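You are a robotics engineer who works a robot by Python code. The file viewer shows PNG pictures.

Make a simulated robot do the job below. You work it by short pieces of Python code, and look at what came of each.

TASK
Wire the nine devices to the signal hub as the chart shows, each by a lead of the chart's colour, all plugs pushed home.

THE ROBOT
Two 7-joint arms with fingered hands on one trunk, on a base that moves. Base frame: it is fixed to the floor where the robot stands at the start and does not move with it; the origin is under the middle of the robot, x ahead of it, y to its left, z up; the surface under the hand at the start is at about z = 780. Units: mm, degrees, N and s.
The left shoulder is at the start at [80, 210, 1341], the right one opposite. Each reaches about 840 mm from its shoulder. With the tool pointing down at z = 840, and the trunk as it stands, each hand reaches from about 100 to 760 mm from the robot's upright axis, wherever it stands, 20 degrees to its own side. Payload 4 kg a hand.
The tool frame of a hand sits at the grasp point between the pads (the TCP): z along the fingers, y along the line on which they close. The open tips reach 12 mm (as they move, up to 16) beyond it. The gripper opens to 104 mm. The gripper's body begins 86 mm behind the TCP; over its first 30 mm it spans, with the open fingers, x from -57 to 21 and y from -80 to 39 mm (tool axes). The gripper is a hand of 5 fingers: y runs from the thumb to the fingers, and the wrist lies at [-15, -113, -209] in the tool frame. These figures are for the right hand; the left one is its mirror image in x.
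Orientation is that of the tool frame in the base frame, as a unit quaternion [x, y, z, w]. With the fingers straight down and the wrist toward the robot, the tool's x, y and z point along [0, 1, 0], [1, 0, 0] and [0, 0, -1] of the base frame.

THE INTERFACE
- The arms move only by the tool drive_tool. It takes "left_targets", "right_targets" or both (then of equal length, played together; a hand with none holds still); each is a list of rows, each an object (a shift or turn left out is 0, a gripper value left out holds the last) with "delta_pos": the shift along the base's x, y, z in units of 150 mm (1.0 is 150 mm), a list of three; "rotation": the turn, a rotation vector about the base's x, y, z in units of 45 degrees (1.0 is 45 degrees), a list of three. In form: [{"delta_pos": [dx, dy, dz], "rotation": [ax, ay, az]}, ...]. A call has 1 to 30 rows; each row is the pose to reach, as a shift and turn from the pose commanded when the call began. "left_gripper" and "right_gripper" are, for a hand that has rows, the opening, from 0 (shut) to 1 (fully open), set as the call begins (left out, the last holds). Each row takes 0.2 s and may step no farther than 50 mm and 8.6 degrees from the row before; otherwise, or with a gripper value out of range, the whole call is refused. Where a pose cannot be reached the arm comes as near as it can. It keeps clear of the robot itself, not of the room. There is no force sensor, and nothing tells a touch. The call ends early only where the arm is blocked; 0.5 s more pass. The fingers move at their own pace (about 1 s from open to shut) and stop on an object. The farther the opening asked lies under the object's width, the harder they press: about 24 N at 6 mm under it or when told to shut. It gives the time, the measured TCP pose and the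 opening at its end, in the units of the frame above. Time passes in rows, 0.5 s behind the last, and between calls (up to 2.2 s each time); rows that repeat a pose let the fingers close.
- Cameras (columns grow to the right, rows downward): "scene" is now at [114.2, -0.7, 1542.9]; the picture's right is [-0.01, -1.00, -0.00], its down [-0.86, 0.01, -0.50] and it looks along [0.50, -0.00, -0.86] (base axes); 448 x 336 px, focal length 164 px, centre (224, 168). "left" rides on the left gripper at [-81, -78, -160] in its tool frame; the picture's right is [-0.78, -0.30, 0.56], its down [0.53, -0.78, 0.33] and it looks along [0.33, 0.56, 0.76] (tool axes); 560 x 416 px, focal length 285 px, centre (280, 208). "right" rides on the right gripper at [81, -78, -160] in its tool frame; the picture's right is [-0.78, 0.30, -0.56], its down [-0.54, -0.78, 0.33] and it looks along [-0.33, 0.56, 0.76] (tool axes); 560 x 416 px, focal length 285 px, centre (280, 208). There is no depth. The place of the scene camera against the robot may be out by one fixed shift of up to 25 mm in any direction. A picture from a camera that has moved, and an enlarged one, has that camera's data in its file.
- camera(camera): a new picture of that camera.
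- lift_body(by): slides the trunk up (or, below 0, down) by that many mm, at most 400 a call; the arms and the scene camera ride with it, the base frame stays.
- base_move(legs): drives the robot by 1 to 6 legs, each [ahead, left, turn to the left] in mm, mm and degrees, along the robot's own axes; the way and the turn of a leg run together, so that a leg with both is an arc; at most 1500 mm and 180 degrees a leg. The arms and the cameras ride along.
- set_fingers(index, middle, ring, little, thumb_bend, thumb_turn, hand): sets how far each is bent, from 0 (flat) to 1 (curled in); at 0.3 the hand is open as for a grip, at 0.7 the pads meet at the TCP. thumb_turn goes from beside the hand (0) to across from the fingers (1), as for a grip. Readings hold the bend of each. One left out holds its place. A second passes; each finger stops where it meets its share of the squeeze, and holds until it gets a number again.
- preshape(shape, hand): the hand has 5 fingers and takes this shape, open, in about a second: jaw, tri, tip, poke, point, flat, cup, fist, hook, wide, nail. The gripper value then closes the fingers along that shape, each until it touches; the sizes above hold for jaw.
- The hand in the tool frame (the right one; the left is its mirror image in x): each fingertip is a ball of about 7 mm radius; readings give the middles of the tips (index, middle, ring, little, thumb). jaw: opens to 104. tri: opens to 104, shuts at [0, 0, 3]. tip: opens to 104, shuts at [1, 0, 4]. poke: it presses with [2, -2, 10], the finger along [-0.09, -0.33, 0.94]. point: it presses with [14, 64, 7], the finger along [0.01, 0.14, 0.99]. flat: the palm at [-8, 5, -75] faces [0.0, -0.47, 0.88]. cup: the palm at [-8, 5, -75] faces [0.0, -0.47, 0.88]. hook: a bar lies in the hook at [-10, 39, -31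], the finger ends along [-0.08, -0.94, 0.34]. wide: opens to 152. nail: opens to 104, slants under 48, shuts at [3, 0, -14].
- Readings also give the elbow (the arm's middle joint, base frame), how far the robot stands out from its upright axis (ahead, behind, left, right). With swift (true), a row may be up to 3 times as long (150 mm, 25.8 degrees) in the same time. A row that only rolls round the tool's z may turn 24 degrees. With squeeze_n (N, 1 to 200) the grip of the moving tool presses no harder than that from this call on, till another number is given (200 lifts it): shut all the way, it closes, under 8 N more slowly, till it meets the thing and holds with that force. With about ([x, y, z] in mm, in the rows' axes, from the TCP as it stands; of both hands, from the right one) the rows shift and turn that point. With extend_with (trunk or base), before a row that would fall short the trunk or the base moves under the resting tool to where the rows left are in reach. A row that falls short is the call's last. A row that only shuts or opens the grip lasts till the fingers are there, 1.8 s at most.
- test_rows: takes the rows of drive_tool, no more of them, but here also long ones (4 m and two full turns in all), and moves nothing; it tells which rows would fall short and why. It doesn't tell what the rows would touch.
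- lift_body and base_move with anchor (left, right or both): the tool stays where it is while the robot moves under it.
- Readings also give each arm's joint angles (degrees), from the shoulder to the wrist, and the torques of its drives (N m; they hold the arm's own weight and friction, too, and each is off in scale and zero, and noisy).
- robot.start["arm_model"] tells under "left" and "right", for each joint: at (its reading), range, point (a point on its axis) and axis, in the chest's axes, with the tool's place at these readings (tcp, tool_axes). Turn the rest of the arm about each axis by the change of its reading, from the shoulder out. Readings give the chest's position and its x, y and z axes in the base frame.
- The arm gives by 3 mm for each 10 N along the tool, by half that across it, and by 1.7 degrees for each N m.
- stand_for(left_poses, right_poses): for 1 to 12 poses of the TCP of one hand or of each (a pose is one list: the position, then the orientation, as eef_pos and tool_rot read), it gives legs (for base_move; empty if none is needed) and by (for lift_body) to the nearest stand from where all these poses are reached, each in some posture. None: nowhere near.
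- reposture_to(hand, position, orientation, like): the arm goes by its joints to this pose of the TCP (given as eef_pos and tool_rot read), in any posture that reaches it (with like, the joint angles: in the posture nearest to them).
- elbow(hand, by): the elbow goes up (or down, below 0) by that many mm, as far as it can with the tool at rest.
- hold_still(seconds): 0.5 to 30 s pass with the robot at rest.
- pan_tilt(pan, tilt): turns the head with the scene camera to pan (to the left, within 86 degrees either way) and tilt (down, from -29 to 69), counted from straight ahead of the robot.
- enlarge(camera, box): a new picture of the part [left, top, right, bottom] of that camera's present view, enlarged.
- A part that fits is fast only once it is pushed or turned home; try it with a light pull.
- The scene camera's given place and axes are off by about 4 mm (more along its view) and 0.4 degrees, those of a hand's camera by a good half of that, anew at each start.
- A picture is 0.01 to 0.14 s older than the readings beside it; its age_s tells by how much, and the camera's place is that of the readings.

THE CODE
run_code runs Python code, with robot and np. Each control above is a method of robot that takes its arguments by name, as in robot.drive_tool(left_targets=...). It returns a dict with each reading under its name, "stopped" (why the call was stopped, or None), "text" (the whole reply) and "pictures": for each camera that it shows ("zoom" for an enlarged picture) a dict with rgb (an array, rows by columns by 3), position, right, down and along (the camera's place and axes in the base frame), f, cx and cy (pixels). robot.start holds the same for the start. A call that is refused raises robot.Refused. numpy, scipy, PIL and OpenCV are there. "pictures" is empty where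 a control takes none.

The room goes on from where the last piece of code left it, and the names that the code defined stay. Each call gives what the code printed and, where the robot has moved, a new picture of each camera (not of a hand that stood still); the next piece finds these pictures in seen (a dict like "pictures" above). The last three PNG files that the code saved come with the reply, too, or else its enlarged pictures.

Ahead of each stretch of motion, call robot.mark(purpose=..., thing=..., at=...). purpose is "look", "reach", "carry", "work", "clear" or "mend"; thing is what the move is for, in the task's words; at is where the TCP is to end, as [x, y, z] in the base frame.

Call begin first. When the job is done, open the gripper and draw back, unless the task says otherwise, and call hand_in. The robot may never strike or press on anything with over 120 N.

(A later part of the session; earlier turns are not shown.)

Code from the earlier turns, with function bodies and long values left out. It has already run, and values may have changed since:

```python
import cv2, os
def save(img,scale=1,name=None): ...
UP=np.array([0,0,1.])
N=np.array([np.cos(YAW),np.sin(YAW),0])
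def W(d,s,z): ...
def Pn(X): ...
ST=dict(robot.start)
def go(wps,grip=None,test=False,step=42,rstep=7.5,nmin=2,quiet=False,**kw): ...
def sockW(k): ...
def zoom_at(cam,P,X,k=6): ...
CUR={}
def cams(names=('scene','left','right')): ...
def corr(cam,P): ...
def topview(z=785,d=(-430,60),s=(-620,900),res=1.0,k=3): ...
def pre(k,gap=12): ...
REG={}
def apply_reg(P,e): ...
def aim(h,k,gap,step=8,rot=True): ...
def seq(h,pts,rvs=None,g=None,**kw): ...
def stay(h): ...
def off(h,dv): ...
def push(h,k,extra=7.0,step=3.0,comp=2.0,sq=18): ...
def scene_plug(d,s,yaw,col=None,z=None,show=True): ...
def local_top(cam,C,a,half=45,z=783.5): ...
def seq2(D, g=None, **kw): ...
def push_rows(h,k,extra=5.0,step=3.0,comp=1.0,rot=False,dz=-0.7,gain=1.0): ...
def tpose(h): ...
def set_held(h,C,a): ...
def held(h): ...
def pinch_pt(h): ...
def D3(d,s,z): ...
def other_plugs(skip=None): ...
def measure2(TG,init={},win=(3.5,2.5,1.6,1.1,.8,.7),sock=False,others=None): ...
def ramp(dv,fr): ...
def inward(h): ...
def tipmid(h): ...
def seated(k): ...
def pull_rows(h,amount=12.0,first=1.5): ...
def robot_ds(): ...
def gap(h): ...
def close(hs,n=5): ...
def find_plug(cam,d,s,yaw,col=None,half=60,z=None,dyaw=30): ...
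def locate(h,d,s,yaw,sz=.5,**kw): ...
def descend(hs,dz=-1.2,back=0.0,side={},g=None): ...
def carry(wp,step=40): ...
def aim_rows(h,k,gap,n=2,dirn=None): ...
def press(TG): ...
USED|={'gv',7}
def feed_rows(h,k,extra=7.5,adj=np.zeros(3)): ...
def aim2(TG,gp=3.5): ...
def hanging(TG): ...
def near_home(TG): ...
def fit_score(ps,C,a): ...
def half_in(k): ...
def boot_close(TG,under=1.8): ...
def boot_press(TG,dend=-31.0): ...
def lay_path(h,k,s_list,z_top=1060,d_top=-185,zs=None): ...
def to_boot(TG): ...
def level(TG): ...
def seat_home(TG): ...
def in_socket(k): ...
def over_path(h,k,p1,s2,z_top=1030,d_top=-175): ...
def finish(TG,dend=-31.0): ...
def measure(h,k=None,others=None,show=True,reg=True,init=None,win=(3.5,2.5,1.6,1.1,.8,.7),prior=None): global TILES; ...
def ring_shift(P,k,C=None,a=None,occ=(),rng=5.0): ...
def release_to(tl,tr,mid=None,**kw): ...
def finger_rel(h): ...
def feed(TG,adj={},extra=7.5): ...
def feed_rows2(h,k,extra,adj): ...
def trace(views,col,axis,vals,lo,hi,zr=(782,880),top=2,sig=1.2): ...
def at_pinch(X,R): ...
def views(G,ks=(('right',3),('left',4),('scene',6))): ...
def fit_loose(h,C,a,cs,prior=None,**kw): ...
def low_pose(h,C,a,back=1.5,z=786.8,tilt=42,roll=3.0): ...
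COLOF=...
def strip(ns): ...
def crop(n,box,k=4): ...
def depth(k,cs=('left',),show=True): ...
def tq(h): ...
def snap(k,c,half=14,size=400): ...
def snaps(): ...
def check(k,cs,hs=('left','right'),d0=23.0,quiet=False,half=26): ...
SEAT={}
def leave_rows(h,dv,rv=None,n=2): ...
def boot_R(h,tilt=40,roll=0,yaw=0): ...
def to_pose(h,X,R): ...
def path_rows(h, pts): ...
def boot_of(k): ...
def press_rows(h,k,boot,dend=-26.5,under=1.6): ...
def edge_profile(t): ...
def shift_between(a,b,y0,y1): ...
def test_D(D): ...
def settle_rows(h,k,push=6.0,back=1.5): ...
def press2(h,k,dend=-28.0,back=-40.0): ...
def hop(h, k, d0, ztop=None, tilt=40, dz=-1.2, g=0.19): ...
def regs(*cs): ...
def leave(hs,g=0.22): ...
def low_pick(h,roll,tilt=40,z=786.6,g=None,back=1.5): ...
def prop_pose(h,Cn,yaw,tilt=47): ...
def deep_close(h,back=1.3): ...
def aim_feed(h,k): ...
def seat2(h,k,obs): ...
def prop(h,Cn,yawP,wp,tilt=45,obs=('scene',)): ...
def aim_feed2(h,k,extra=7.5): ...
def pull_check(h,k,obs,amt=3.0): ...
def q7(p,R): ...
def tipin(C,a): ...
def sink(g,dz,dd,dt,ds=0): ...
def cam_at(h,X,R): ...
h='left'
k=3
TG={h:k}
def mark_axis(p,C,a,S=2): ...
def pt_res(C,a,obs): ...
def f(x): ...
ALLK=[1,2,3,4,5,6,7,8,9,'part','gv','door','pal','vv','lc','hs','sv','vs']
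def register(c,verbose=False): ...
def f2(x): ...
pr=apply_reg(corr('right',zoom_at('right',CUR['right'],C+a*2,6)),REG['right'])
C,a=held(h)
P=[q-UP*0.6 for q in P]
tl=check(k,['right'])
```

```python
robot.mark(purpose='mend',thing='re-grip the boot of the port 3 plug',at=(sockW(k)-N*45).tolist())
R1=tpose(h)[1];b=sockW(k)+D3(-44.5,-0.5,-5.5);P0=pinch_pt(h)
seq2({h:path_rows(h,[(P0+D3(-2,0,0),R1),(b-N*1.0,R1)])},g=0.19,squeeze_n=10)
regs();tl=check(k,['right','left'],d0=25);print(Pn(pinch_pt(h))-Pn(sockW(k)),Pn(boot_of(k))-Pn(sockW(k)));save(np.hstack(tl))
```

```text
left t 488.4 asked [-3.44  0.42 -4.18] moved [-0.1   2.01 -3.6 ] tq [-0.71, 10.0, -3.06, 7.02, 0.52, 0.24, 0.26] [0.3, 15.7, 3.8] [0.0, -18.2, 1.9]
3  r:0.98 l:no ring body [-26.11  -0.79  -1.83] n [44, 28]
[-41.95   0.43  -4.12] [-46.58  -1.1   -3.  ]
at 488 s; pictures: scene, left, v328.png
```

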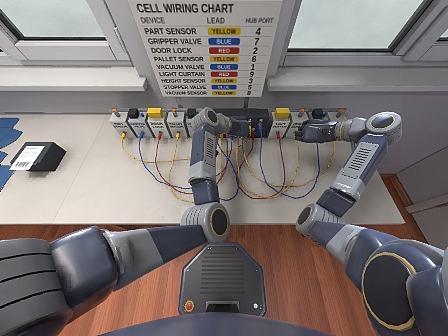

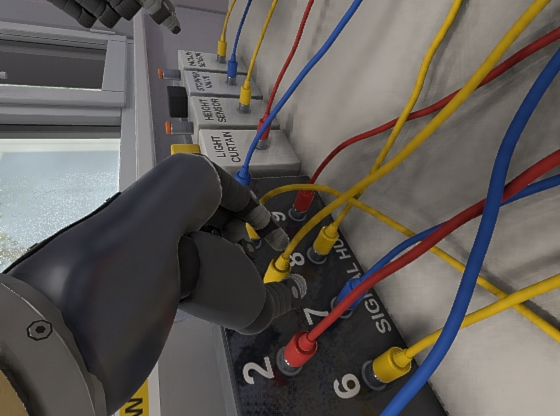

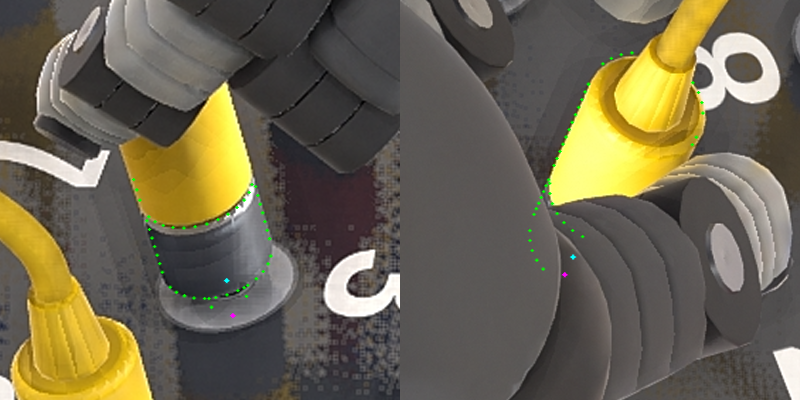

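```python
robot.mark(purpose='work',thing='press the yellow plug home in port 3',at=(sockW(k)-N*38).tolist())
dv=sockW(k)+D3(-45.0,-1.0,-5.2)-pinch_pt(h)
seq2({h:([dv,dv,dv,dv+D3(0,.4,2.0),dv+D3(0,.8,4.0)],None)},g=0,squeeze_n=10)
regs();tl=check(k,['right'],d0=25.5);print('pinch',Pn(pinch_pt(h))-Pn(sockW(k)),'boot',Pn(boot_of(k))-Pn(sockW(k)),gap(h));save(np.hstack(tl+[snap(k,'right')[:400,:400]]))
```

```text
left t 489.9 asked [-3.05 -0.63  2.92] moved [-4.84 -1.44  2.6 ] tq [-0.86, 10.54, -3.15, 6.87, 0.57, 0.31, 0.25] [-1.2, 6.4, 4.9] [-0.3, -10.3, 2.1]
3  r:0.99 body [-26.32  -0.29  -0.58] n [58]
pinch [-46.92   0.23  -2.62] boot [-46.81  -0.43  -0.86] 16.700000000000003
at 490 s; pictures: scene, left, v329.png
```

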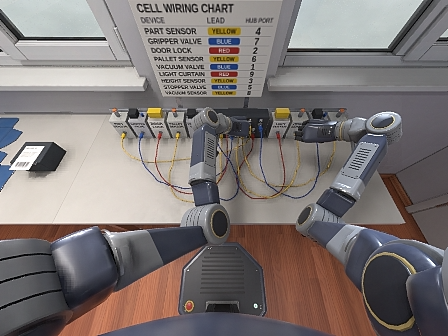

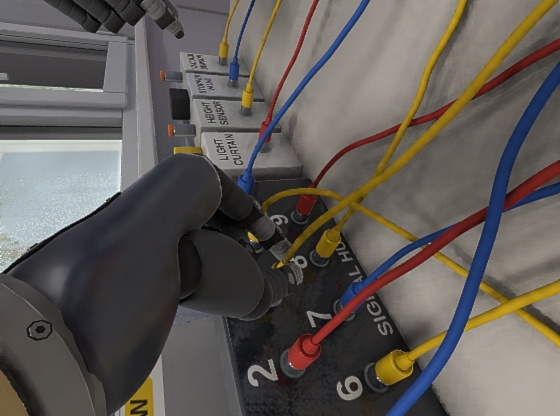

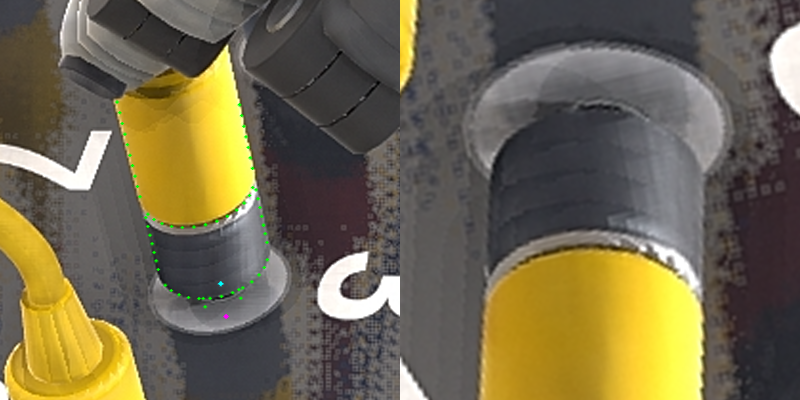

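```python
d=(pinch_pt(h)-sockW(k))@N;ax=-26.0-d;bk=-40.0-d
P=[N*ax*f+UP*u for f,u in((.25,1.0),(.5,1.8),(.78,2.6),(1,3.0),(1,3.0))]+[N*(bk+(ax-bk)*.45)+UP*2.0,N*bk+UP*1.2]
seq2({h:(P,None)})
regs();tl=check(k,['right']);print('pinch',Pn(pinch_pt(h))-Pn(sockW(k)),gap(h));save(np.hstack(tl+[snap(k,'right')[:400,:400]]))
```

```text
left t 491.6 asked [ 6.92 -0.    1.2 ] moved [8.75 0.31 2.5 ] tq [-0.41, 10.95, -2.74, 8.15, 0.64, 0.94, 0.15] [-1.2, 6.4, 4.9] [-3.1, -9.3, 3.2]
3  r:0.99 body [-22.48   0.1    1.05] n [54]
pinch [-37.58  -0.42   0.62] 15.700000000000001
at 492 s; pictures: scene, left, v330.png
```

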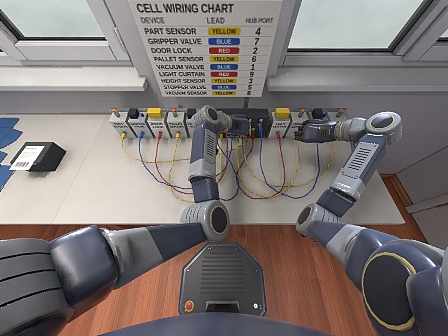

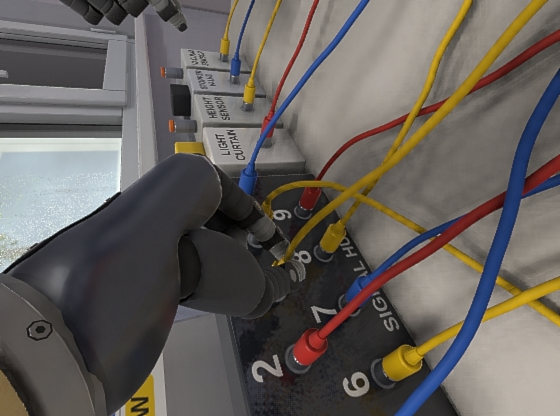

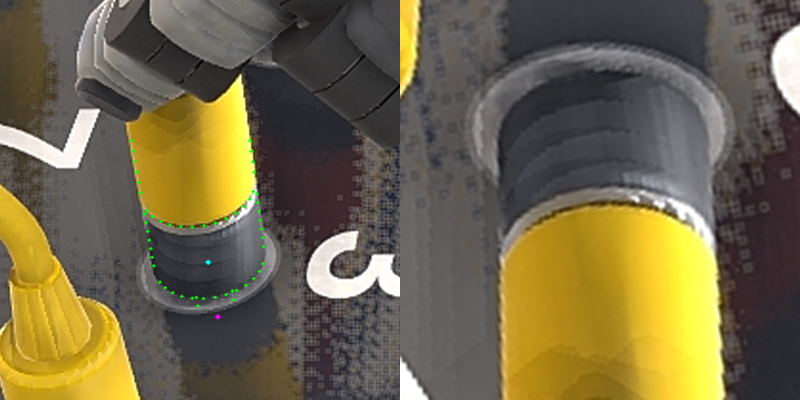

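```python
robot.mark(purpose='work',thing='light pull on the port 3 plug',at=(sockW(k)-N*41).tolist())
d0=(SEAT[k][0]-sockW(k))@N
seq2({h:([-N*2-UP*.8,-N*3.5-UP*1.5],None)});regs();tl=check(k,['right']);print('pinch',Pn(pinch_pt(h))-Pn(sockW(k)),gap(h));save(np.hstack(tl+[snap(k,'right')[:400,:400]]))
```

```text
left t 492.4 asked [-3.5  0.  -1.5] moved [-3.63 -0.04 -2.6 ] tq [-1.25, 9.64, -2.91, 6.69, 0.52, -0.22, 0.3] [-1.2, 6.4, 4.9] [-0.9, -10.0, 2.6]
3  r:0.98 body [-22.67  -0.04   0.73] n [57]
pinch [-40.48   0.39  -2.45] 16.4
at 492 s; pictures: scene, v331.png
```

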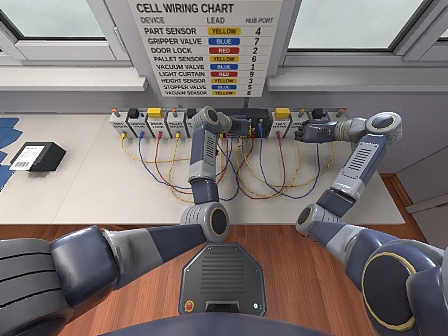

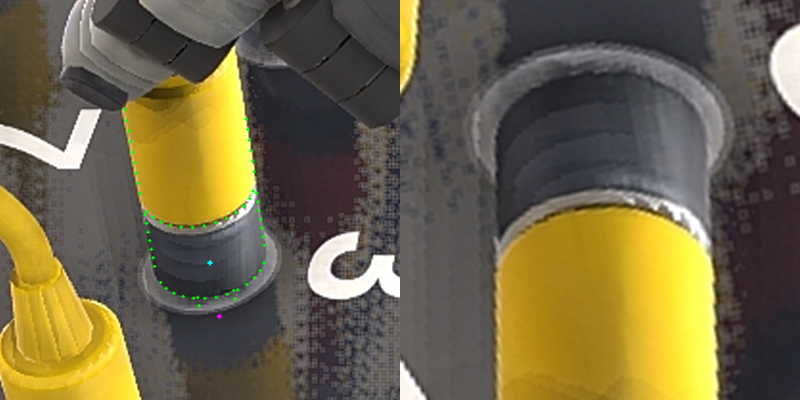

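```python
robot.mark(purpose='clear',thing='port 3 plug',at=(pinch_pt(h)+D3(-9,0,16)).tolist())
P0,R0=pinch_pt(h),tpose(h)[1]
seq2({h:path_rows(h,[(P0+N*1.0+UP*1.0,R0),(P0+N*.5+UP*1.5,R0),(P0+D3(-9,0,18),R0)])},g=0.22,squeeze_n=10)
COLOF[3]='yellow';COLOF['hs']='yellow'
for c in('left','right','scene'): register(c,True)
tl=[]
for k_ in(1,2,3,4,5,6,7,8,9):
    try: check(k_,['right'])
    except Exception as e: print(k_,e)
    try: check(k_,['left'])
    except Exception as e: print(k_,'left n/a')
    tl.append(snap(k_,'right',size=300)[:300,:300])
save(np.vstack([np.hstack(tl[:5]),np.hstack(tl[5:]+[tl[0]*0])]))
```

```text
left t 493.5 asked [-9. -0. 18.] moved [-9.51 -0.63 19.1 ] tq [-0.03, 10.59, -3.24, 6.8, 0.49, 0.31, 0.27] [-0.2, 19.8, 3.7] [-0.7, -19.9, 3.2]
reg left [2, 4, 6, 8, 9, 'lc', 'hs', 'sv'] [0.39 0.08 1.32] [ 0.02  0.03 -0.06] rms 0.39
reg right [3, 4, 6, 7, 8, 9, 'lc', 'hs'] [-1.13 -0.5   0.54] [-0.04  0.06  0.07] rms 0.66
reg scene [5] [0.07 0.   0.07] [-0.   -0.01  0.  ] rms 0.04
1  r:no ring body [-22.63  -0.08   0.42] n [22]
1  body [-23.   0.   0.] n []
2  r:no ring body [-22.5   -0.03  -0.75] n [16]
2  l:1.00 body [-24.52   1.06   0.56] n [72]
3  r:0.99 body [-22.66  -0.14   0.65] n [65]
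3  l:no ring body [-24.48   0.55   1.81] n [20]
4  r:0.97 body [-22.75  -0.9   -0.41] n [73]
4  l:1.00 body [-23.41   0.1    0.14] n [24]
5  r:no ring body [-23.02  -0.69  -0.58] n [35]
5  l:no ring body [-22.61   0.53  -0.59] n [26]
6  r:0.89 body [-22.79  -0.29  -0.2 ] n [75]
6  l:0.96 body [-27.41   0.43   3.99] n [71]
7  r:0.81 body [-22.87  -0.05   1.49] n [61]
7  l:no ring body [-22.71   0.3    1.64] n [33]
8  r:0.94 body [-23.78  -0.11   0.36] n [49]
8  l:0.98 body [-23.12   1.1    0.52] n [71]
9  r:0.97 body [-23.46   0.71   0.54] n [71]
9  l:0.97 body [-22.47   0.88  -0.56] n [63]
at 493 s; pictures: scene, left, v332.png
```

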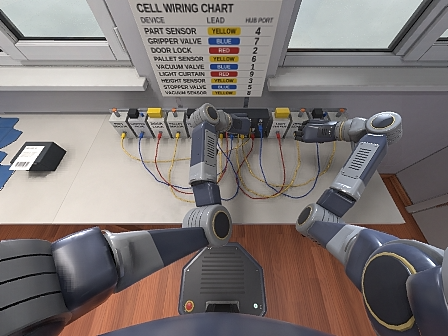

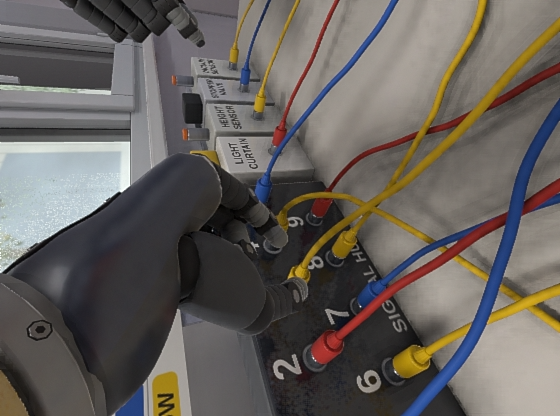

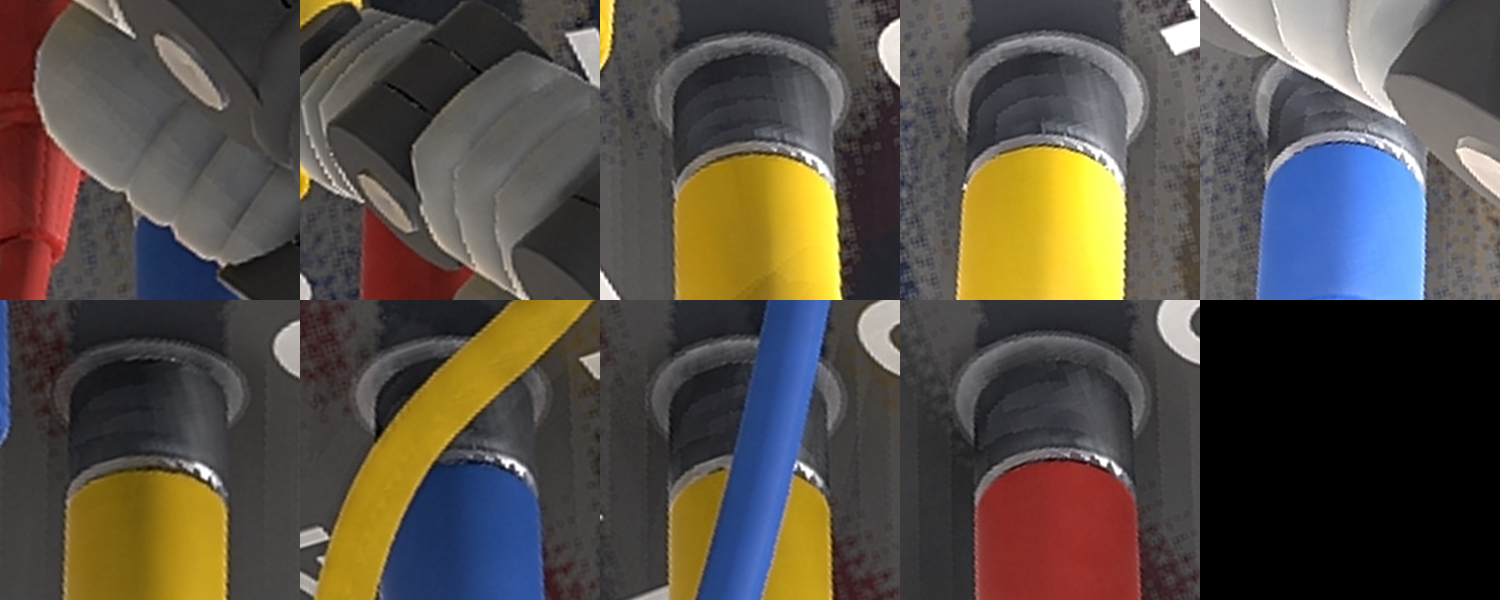

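```python
rows=[]
for k_ in(8,9,6,4):
    tl=check(k_,['right','left'],half=22);rows.append(np.hstack(tl+[snap(k_,'right')[:400,:400],snap(k_,'left')[:400,:400]]))
save(np.vstack(rows[:2]));save(np.vstack(rows[2:]))
rows=[]
for k_ in('lc','hs','sv','vs'):
    try:
        tl=check(k_,['left','right'] if k_ in('lc','hs') else ['left'],half=22);rows.append(snap(k_,'left')[:400,:400])
    except Exception as e: print(k_,e)
save(np.hstack(rows))
```

```text
8  r:0.94 l:0.98 body [-22.82   0.77  -0.03] n [49, 72]
9  r:0.97 l:0.96 body [-22.89   1.43   0.01] n [74, 64]
6  r:0.88 l:0.96 body [-22.43   0.17  -0.31] n [74, 70]
4  r:0.97 l:1.00 body [-22.55  -0.65  -0.45] n [73, 25]
lc  l:no ring r:0.80 body [-22.29  -0.67  -0.79] n [34, 72]
hs  l:0.74 r:0.89 body [-22.66   0.9    0.6 ] n [69, 72]
sv  l:0.78 body [-22.63  -0.02   0.34] n [72]
vs  l:0.63 body [-22.5    0.21  -0.41] n [72]
at 493 s; pictures: v333.png, v334.png, v335.png
```

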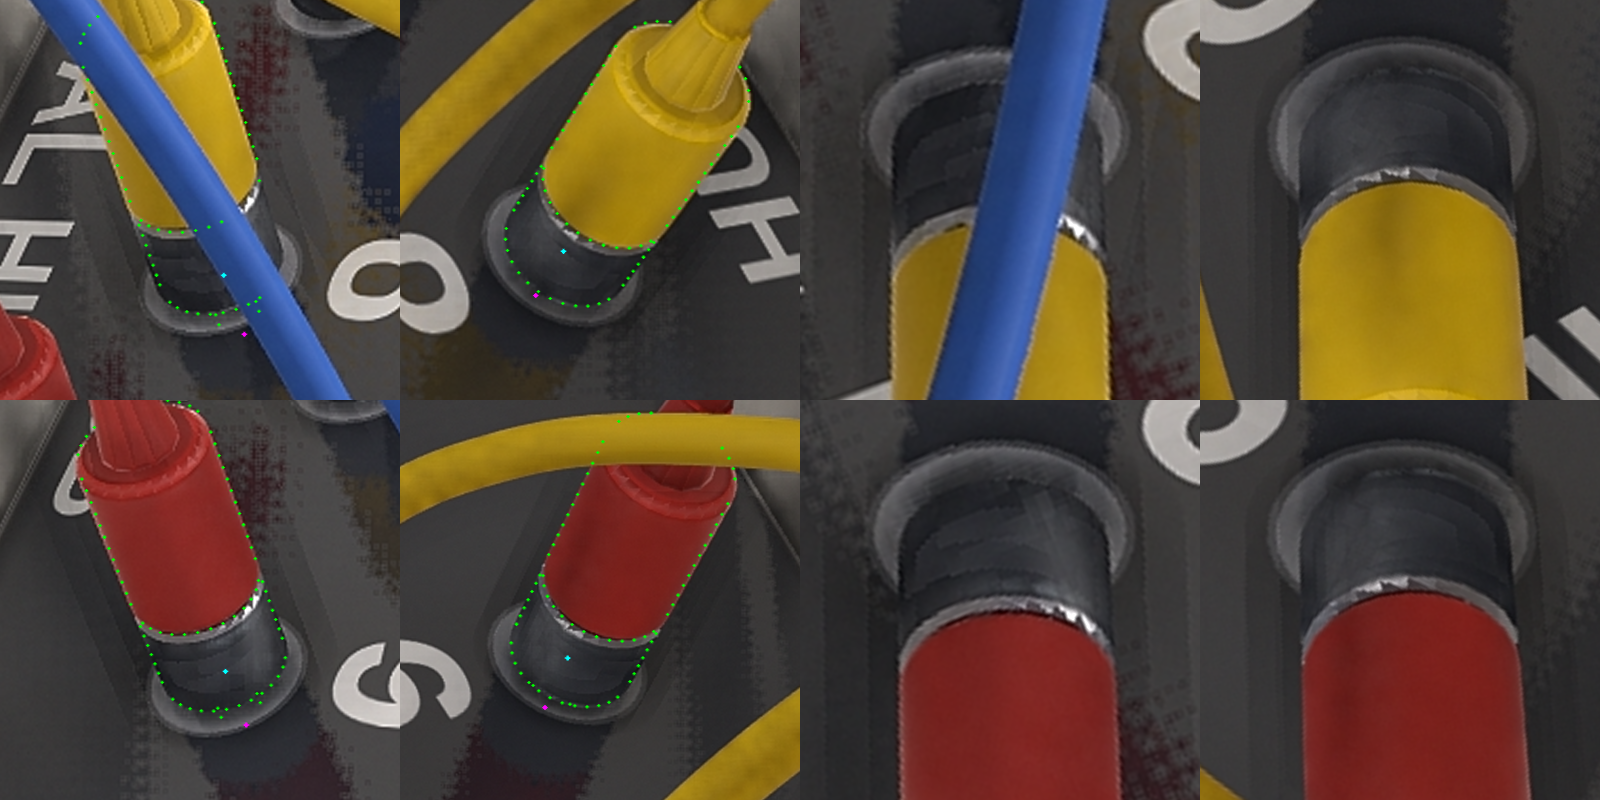

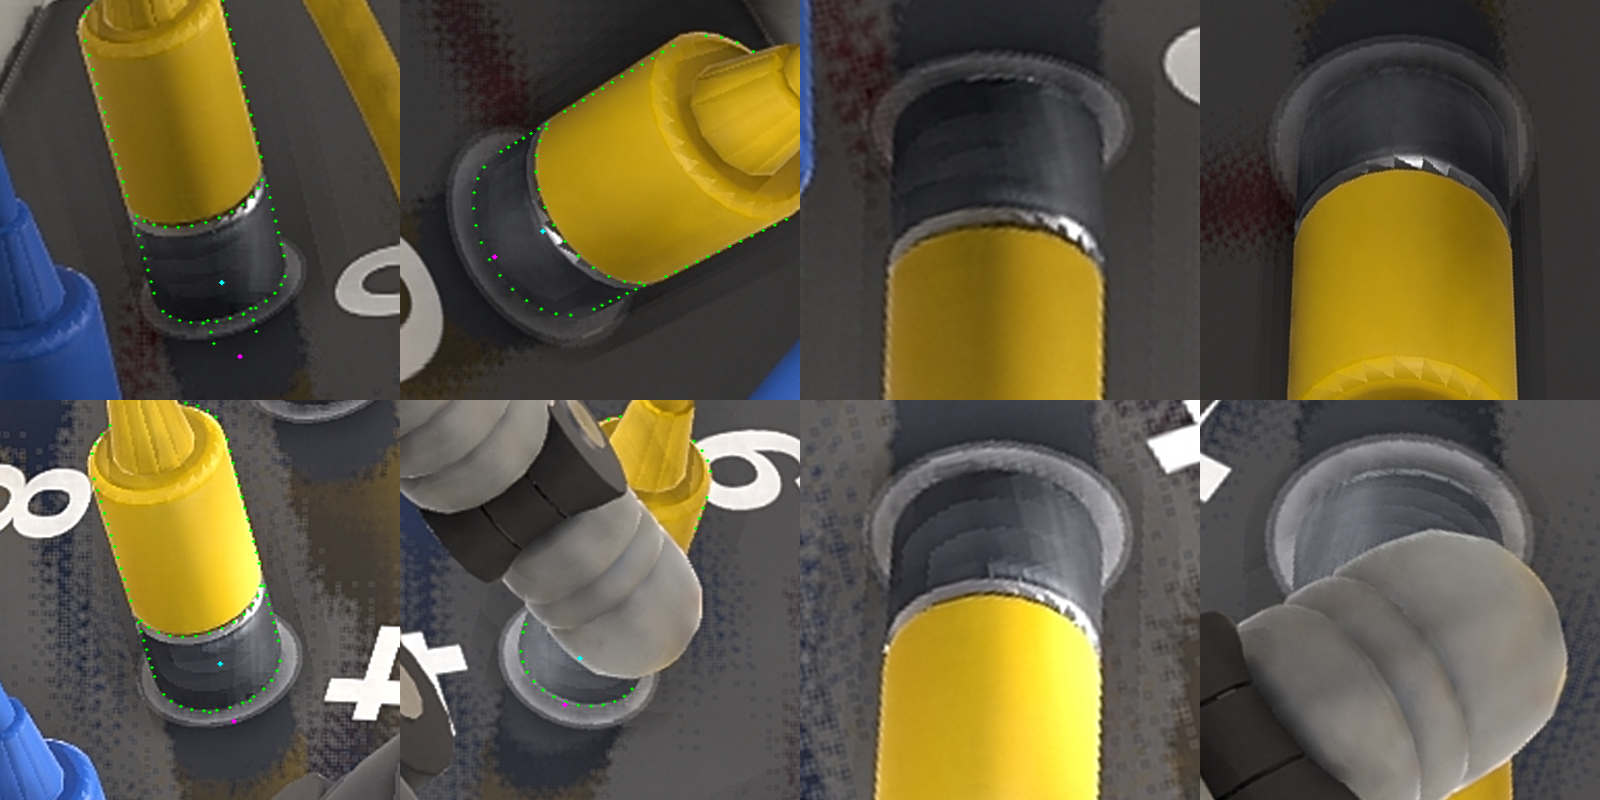

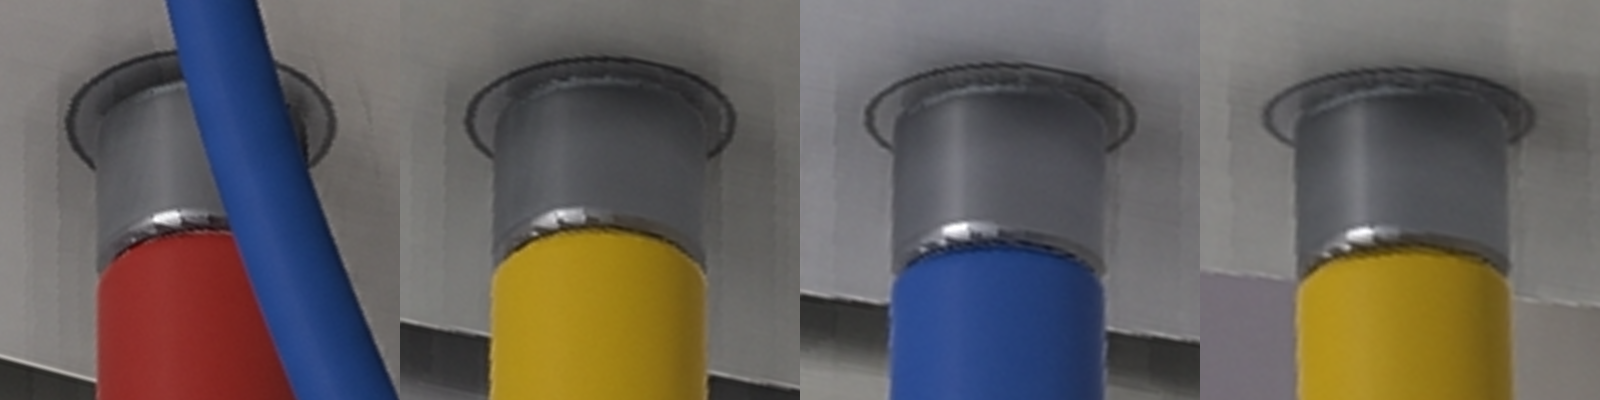

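```python
wp=[at_pinch(W(-75,8,935),boot_R('left',40)),at_pinch(W(-165,215,965),boot_R('left',40))]
t=go({'left':wp},test=True)
robot.mark(purpose='clear',thing='left hand away from the hub',at=W(-165,215,965).tolist())
if 'every row' in t['text']: go({'left':wp})
for c in('left','right','scene'): register(c,True)
rows=[]
for k_ in(1,2,3,4,5,6,7,8,9,'vv'):
    try: check(k_,['right','left'],half=22)
    except Exception as e: print(k_,e)
    rows.append(np.vstack([snap(k_,'right',size=300)[:300,:300],snap(k_,'left',size=300)[:300,:300]]))
save(np.hstack(rows[:5]));save(np.hstack(rows[5:]))
```

```text
9 rows: every row is in reach
left fingertips at the last pose, as now bent (base frame): [[555.0, 110.0, 964.0], [531.0, 138.0, 1010.0], [540.0, 139.0, 1025.0], [544.0, 139.0, 1038.0], [560.0, 149.0, 965.0]]
left t 495.9 dsz [-169.08  215.09  966.8 ] w 24.2 q [-42.0, 36.0, 67.0, 112.0, 18.0, -109.0, -120.0]
  err left [-1.63  1.09 -1.11] [-0.06  0.01  0.01]
reg left [2, 3, 4, 5, 6, 7, 8, 9, 'pal', 'vv'] [ 1.28 -0.12  0.1 ] [-0.07 -0.07  0.03] rms 0.31
reg right [1, 2, 3, 4, 6, 7, 8, 9, 'lc', 'hs'] [-1.12 -0.62  0.34] [0.02 0.04 0.07] rms 0.90
reg scene [1, 2, 3, 4, 5, 6, 7, 8, 9, 'vv'] [-0.47  0.07 -0.15] [ 0.   -0.04  0.  ] rms 0.39
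1  r:1.00 l:no ring body [-22.9    0.27   0.89] n [71, 44]
2  r:1.00 l:1.00 body [-22.89   0.73  -0.49] n [75, 70]
3  r:0.98 l:0.99 body [-22.71  -0.07   0.97] n [74, 72]
4  r:0.97 l:0.99 body [-22.75  -0.85  -0.34] n [74, 74]
5  r:no ring l:0.98 body [-22.41  -0.18  -0.94] n [37, 75]
6  r:0.91 l:0.98 body [-22.65  -0.19  -0.17] n [73, 73]
7  r:0.80 l:0.97 body [-22.71   0.28   1.3 ] n [62, 56]
8  r:0.94 l:0.96 body [-23.06   0.56   0.08] n [49, 51]
9  r:0.96 l:0.97 body [-22.9    1.48   0.01] n [73, 57]
vv  r:0.72 l:0.93 body [-22.76   0.56  -0.18] n [62, 69]
at 496 s; pictures: scene, left, v336.png, v337.png
```

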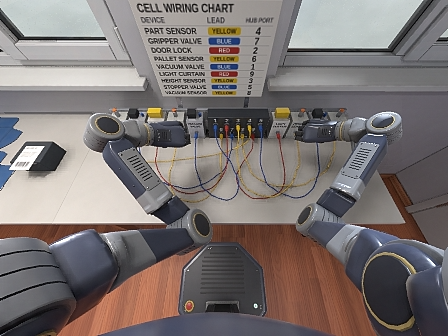

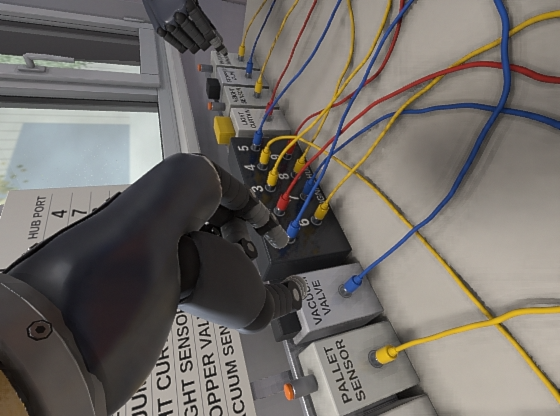

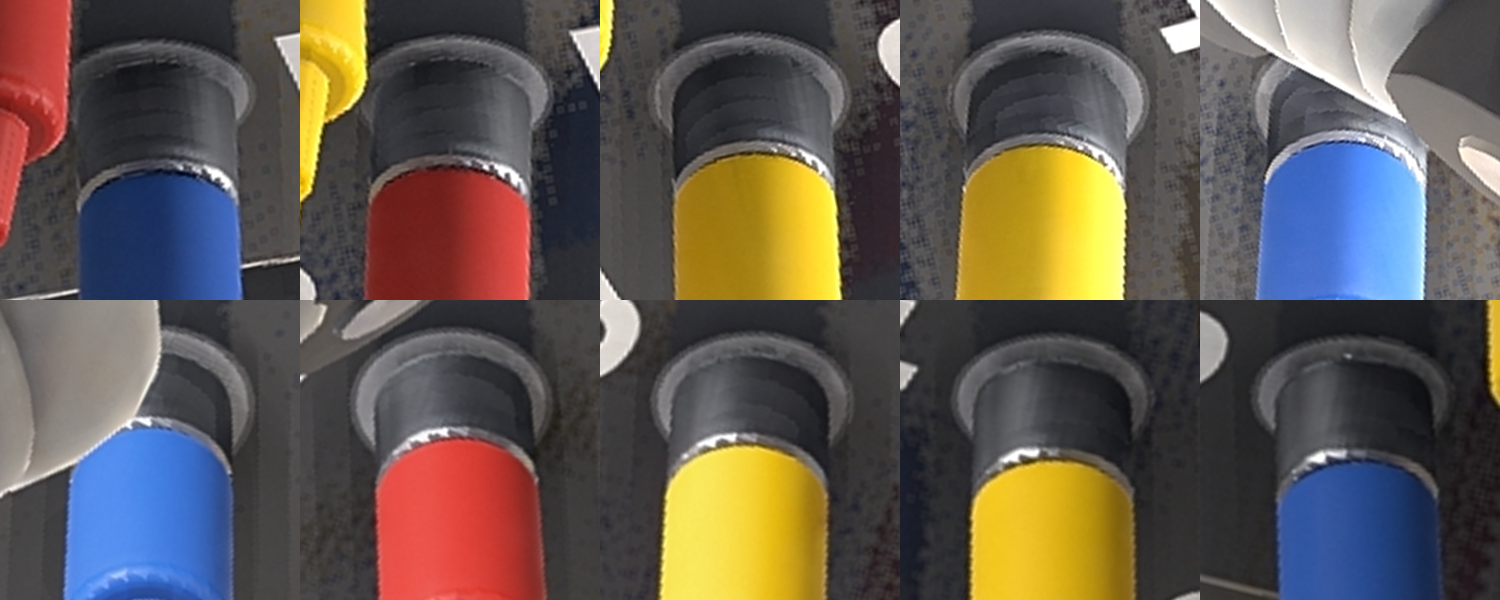

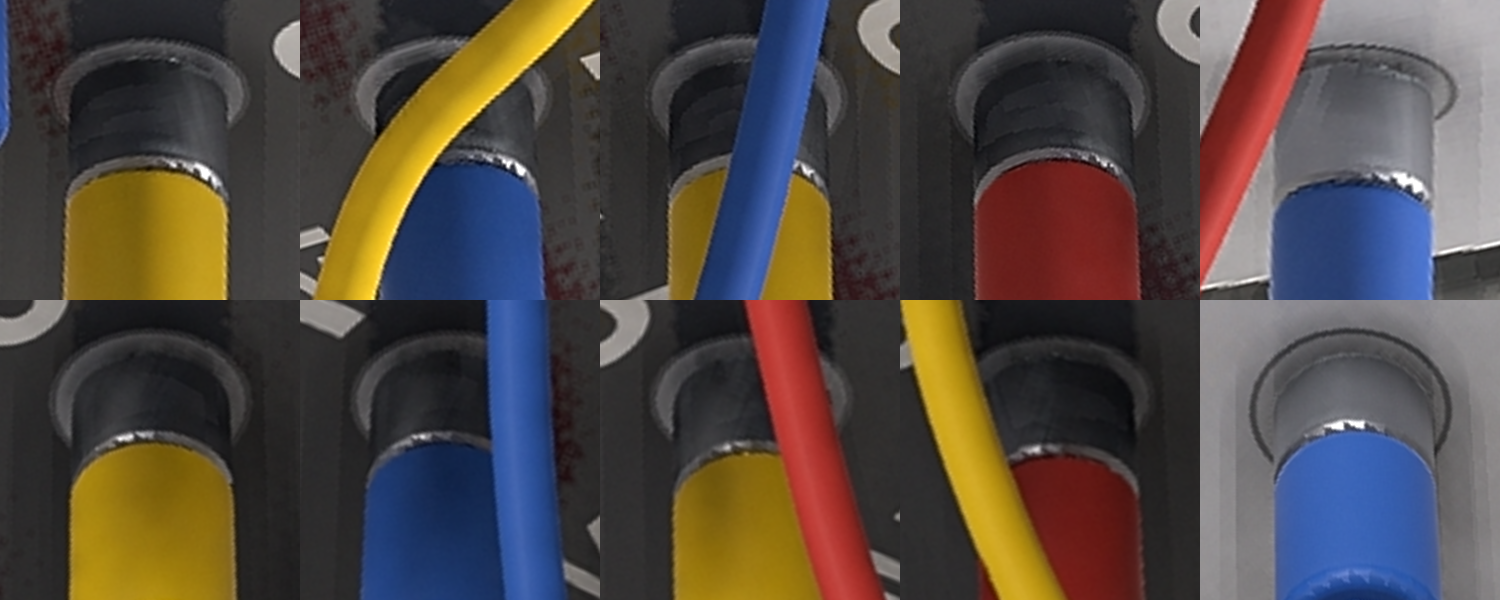

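```python
rows=[]
for k_ in('pal','door','gv','part'):
    for cs in(['right'],['right','left'] if k_=='pal' else ['right','scene']):
        try: tl=check(k_,cs,half=22)
        except Exception as e: print(k_,cs,e)
    rows.append(np.vstack([tl[0],snap(k_,'right')[:400,:400]]))
save(np.hstack(rows))
cams(['scene']);save(robot.enlarge(camera='scene',box=[140,0,280,105])['pictures']['zoom'],1.5)
save(zoom_at('right',CUR['right'],W(-20,380,826),5),1.5)
```

```text
pal  r:0.69 body [-22.77   0.08  -0.04] n [71]
pal  r:0.69 l:0.88 body [-22.7    0.35  -0.13] n [72, 72]
door  r:no ring body [-22.9    0.34  -0.05] n [76]
door  r:no ring s:no ring body [-22.97   0.15  -0.01] n [76, 10]
gv  r:no ring body [-23.34   0.11   0.74] n [73]
gv  r:no ring s:no ring body [-23.21   0.44   0.68] n [72, 7]
part  r:0.64 body [-22.61  -0.01  -0.73] n [75]
part  r:0.64 s:no ring body [-22.82  -0.42  -0.65] n [76, 29]
at 496 s; pictures: v338.png, v339.png, v340.png
```

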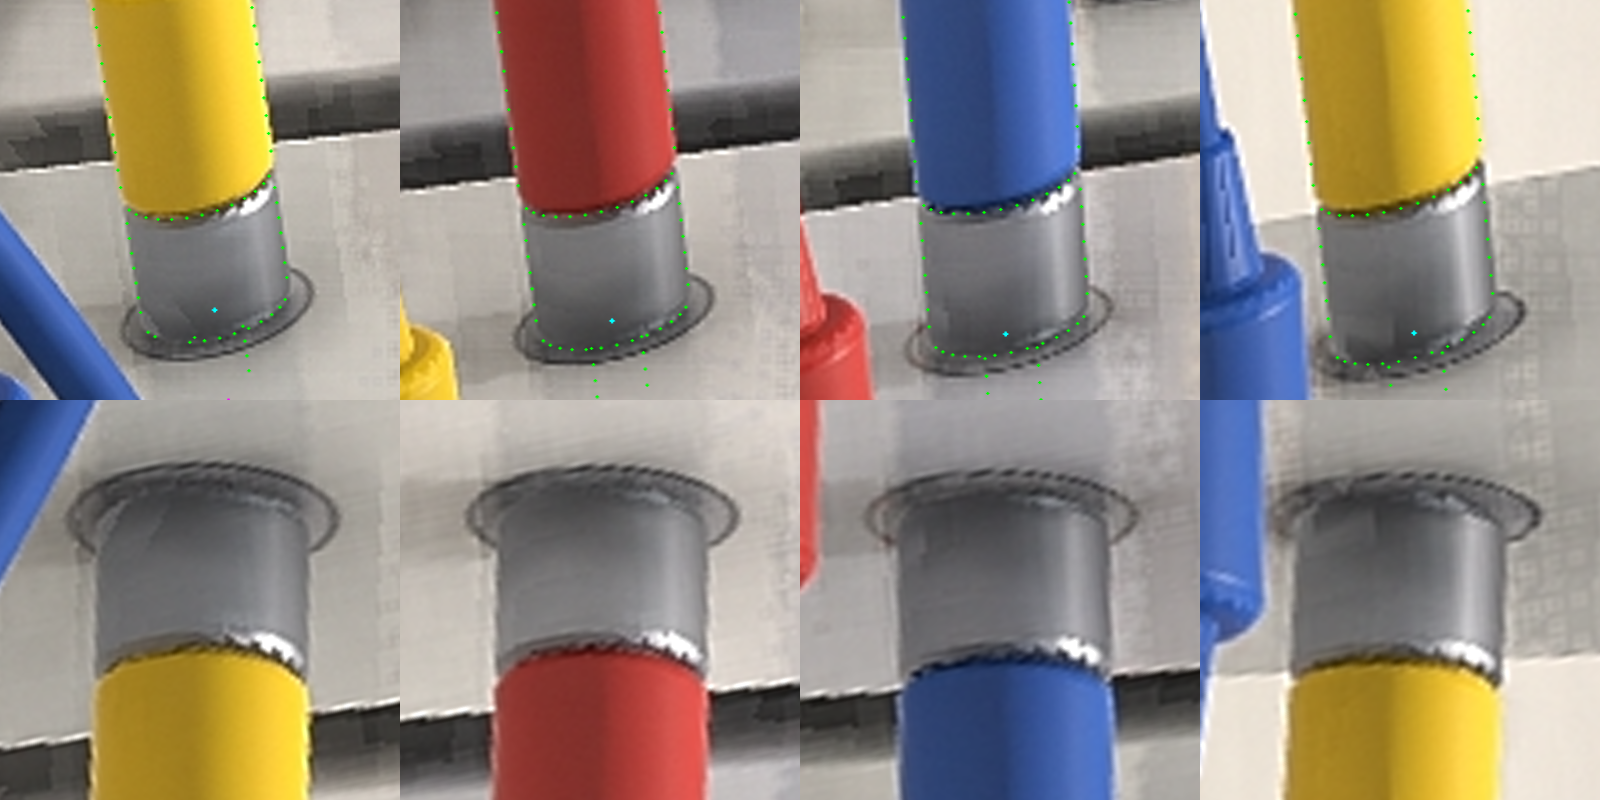

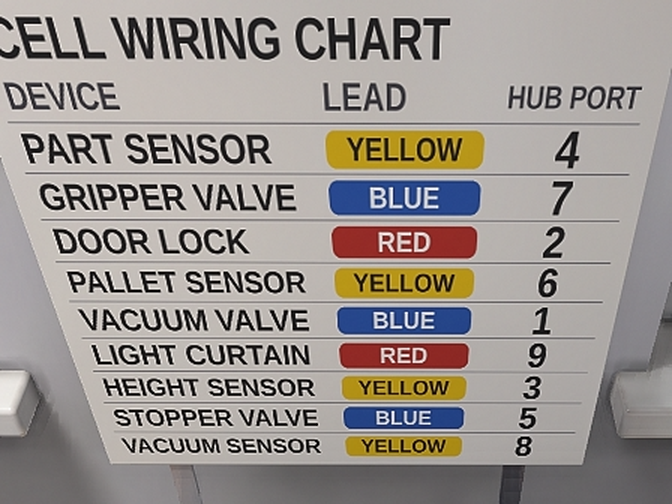

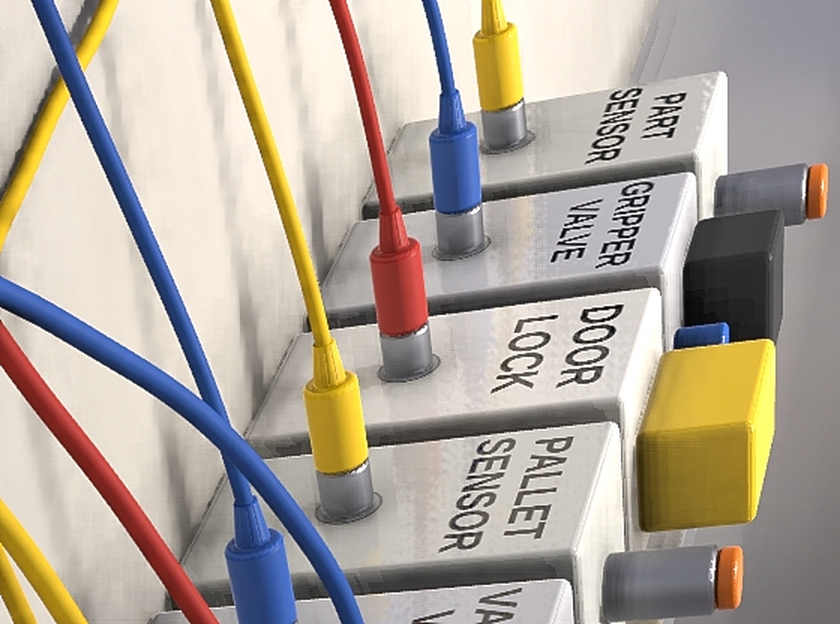

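```python
wL=[at_pinch(W(-215,275,1000),boot_R('left',40))];wR=[at_pinch(W(-190,-300,985),boot_R('right',40))]
t=go({'left':wL,'right':wR},test=True)
robot.mark(purpose='clear',thing='both hands away from the wired panel',at=W(-190,-300,985).tolist())
if 'every row' in t['text']: go({'left':wL,'right':wR},grip={'left':1.0,'right':1.0})
save(topview(z=800,d=(-440,60),s=(-520,600),res=0.7,k=4))
for c in('left','right','scene'): register(c,True)
for k_ in ALLK:
    cs=[c for c in('left','right') if (sockW(k_)-CUR[c]['position'])@CUR[c]['along']>80]
    try: check(k_,cs,half=22)
    except Exception as e: print(k_,'n/a')
```

```text
3 rows: every row is in reach
left fingertips at the last pose, as now bent (base frame): [[516.0, 176.0, 1000.0], [493.0, 202.0, 1045.0], [501.0, 204.0, 1061.0], [505.0, 204.0, 1074.0], [521.0, 213.0, 1001.0]]
right fingertips at the last pose, as now bent (base frame): [[458.0, -357.0, 986.0], [428.0, -376.0, 1030.0], [435.0, -380.0, 1048.0], [440.0, -382.0, 1060.0], [452.0, -395.0, 986.0]]
left t 497.7 dsz [-216.36  273.09 1004.5 ] w 91.0 q [0.0, 23.0, 28.0, 119.0, 45.0, -116.0, -102.0]
right t 497.7 dsz [-189.69 -300.45  990.8 ] w 103.6 q [44.0, 35.0, 1.0, 92.0, 60.0, -116.0, -116.0]
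  err left [ 1.08 -0.91  1.59] [ 0.23 -0.16 -0.13]
  err right [ 2.75 -1.45  2.89] [-0.06 -0.1   0.02]
reg left [1, 2, 3, 4, 6, 7, 8, 'door', 'pal', 'vv'] [-0.05 -1.05  0.19] [-0.02  0.05 -0.04] rms 0.45
reg right [2, 3, 4, 5, 8, 9, 'lc', 'hs', 'sv'] [ 0.77  0.18 -0.17] [-0.05 -0.03  0.07] rms 0.46
reg scene [1, 2, 3, 4, 5, 6, 7, 8, 9, 'vv'] [-0.55  0.05 -0.19] [-0.01 -0.06  0.  ] rms 0.43
1  l:1.00 r:0.96 body [-22.96   0.09   0.68] n [72, 77]
2  l:0.99 r:0.96 body [-22.82   0.51  -0.69] n [74, 74]
3  l:0.99 r:0.98 body [-22.73  -0.11   1.  ] n [72, 74]
4  l:0.98 r:0.99 body [-22.75  -0.78  -0.25] n [71, 73]
5  l:0.99 r:1.00 body [-22.67   0.15  -0.83] n [74, 74]
6  l:0.98 r:0.99 body [-22.53  -0.24  -0.15] n [71, 67]
7  l:0.98 r:0.63 body [-23.38   1.07   2.38] n [50, 55]
8  l:0.96 r:0.98 body [-23.23   0.8    0.37] n [47, 49]
9  l:0.96 r:0.98 body [-22.87   1.5    0.01] n [57, 76]
part  r:no ring body [-22.51  -0.38  -1.44] n [74]
gv  r:no ring body [-22.72  -0.08   0.24] n [75]
door  l:0.79 r:no ring body [-22.29  -0.    -0.38] n [73, 75]
pal  l:0.89 r:0.63 body [-22.43   0.31  -0.26] n [70, 74]
vv  l:0.94 r:0.86 body [-22.47   0.39  -0.53] n [69, 56]
lc  l:0.80 r:0.84 body [-22.25  -0.55  -0.95] n [40, 71]
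hs  l:0.66 r:0.93 body [-22.51   0.92   0.56] n [73, 68]
sv  l:0.64 r:0.91 body [-22.47  -0.14   0.34] n [73, 71]
vs  l:no ring body [-22.56   0.35  -0.89] n [71]
at 537 s; pictures: scene, right, left, v341.png
```

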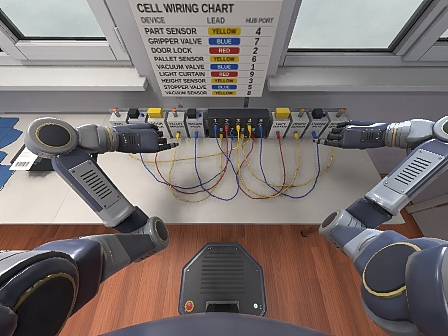

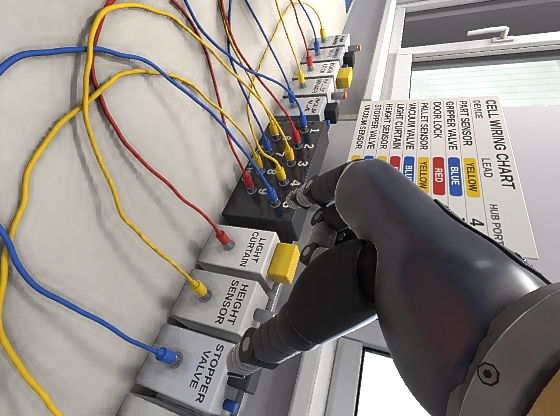

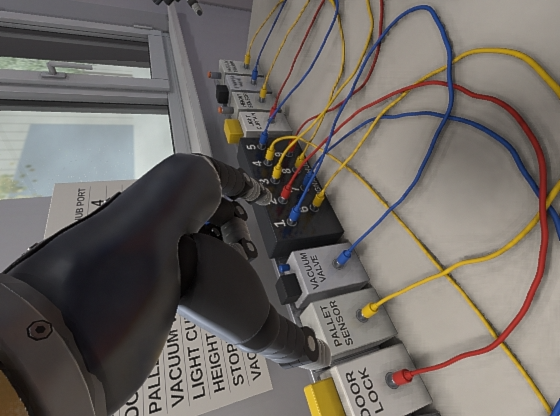

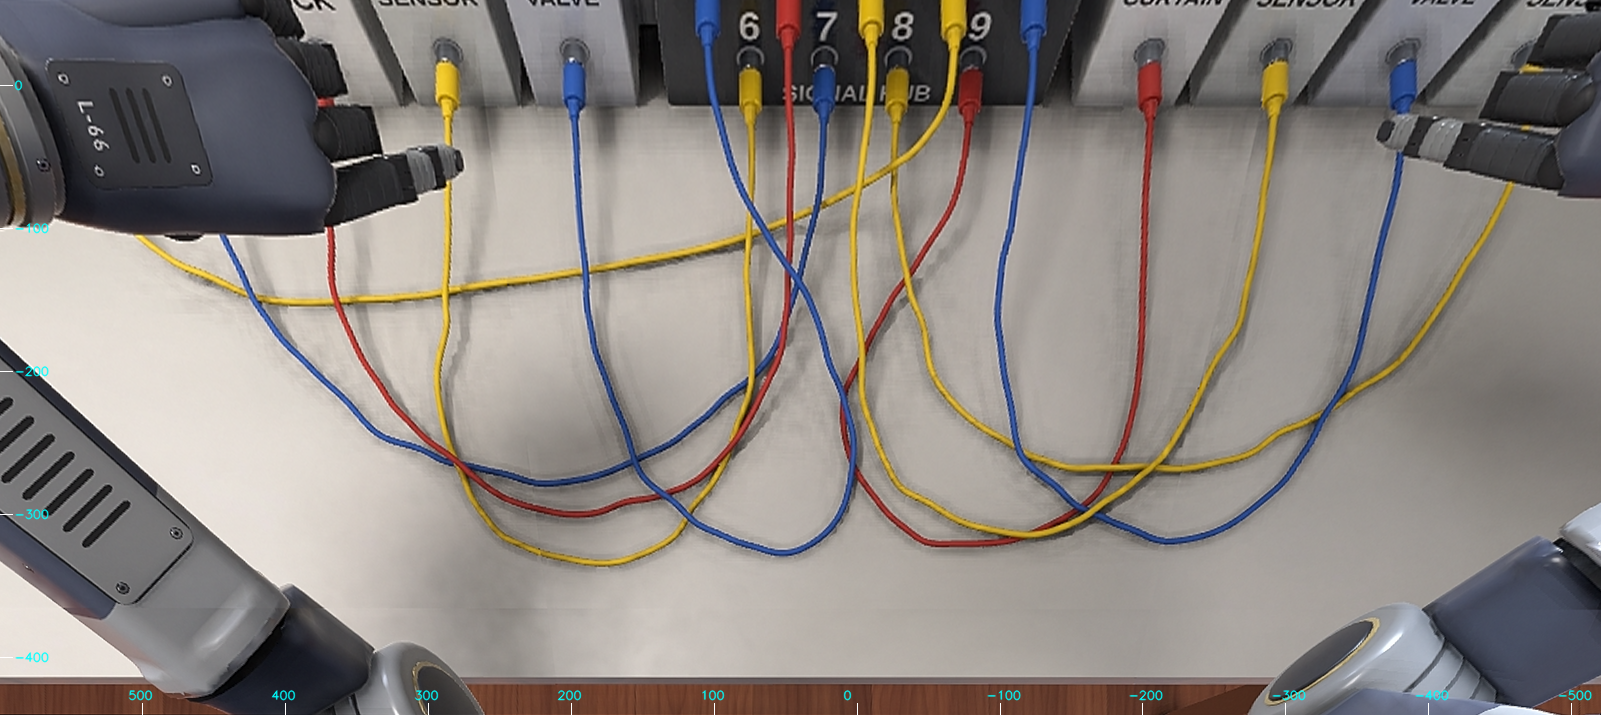

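```python
for c in('left','right','scene'): register(c)
rows=[]
for k_ in(7,8,6):
    tl=check(k_,['left','right','scene'],half=22)
    check(k_,['left','scene'],half=22)
    rows.append(np.hstack([cv2.resize(t_,(330,330)) for t_ in tl]+[cv2.resize(snap(k_,c)[:400,:400],(330,330)) for c in('left','right','scene')]))
save(np.vstack(rows))
```

```text
7  l:0.98 r:no ring s:0.98 body [-22.55   0.19   1.22] n [52, 58, 74]
7  l:0.98 s:0.98 body [-22.69   0.3    1.44] n [53, 74]
8  l:0.96 r:0.98 s:0.98 body [-23.16   0.85   0.39] n [45, 48, 74]
8  l:0.96 s:0.98 body [-23.22   0.93   0.46] n [45, 74]
6  l:0.98 r:0.99 s:0.98 body [-22.49  -0.2   -0.12] n [73, 67, 74]
6  l:0.98 s:0.98 body [-22.53  -0.05   0.13] n [72, 74]
at 557 s; pictures: v342.png
```

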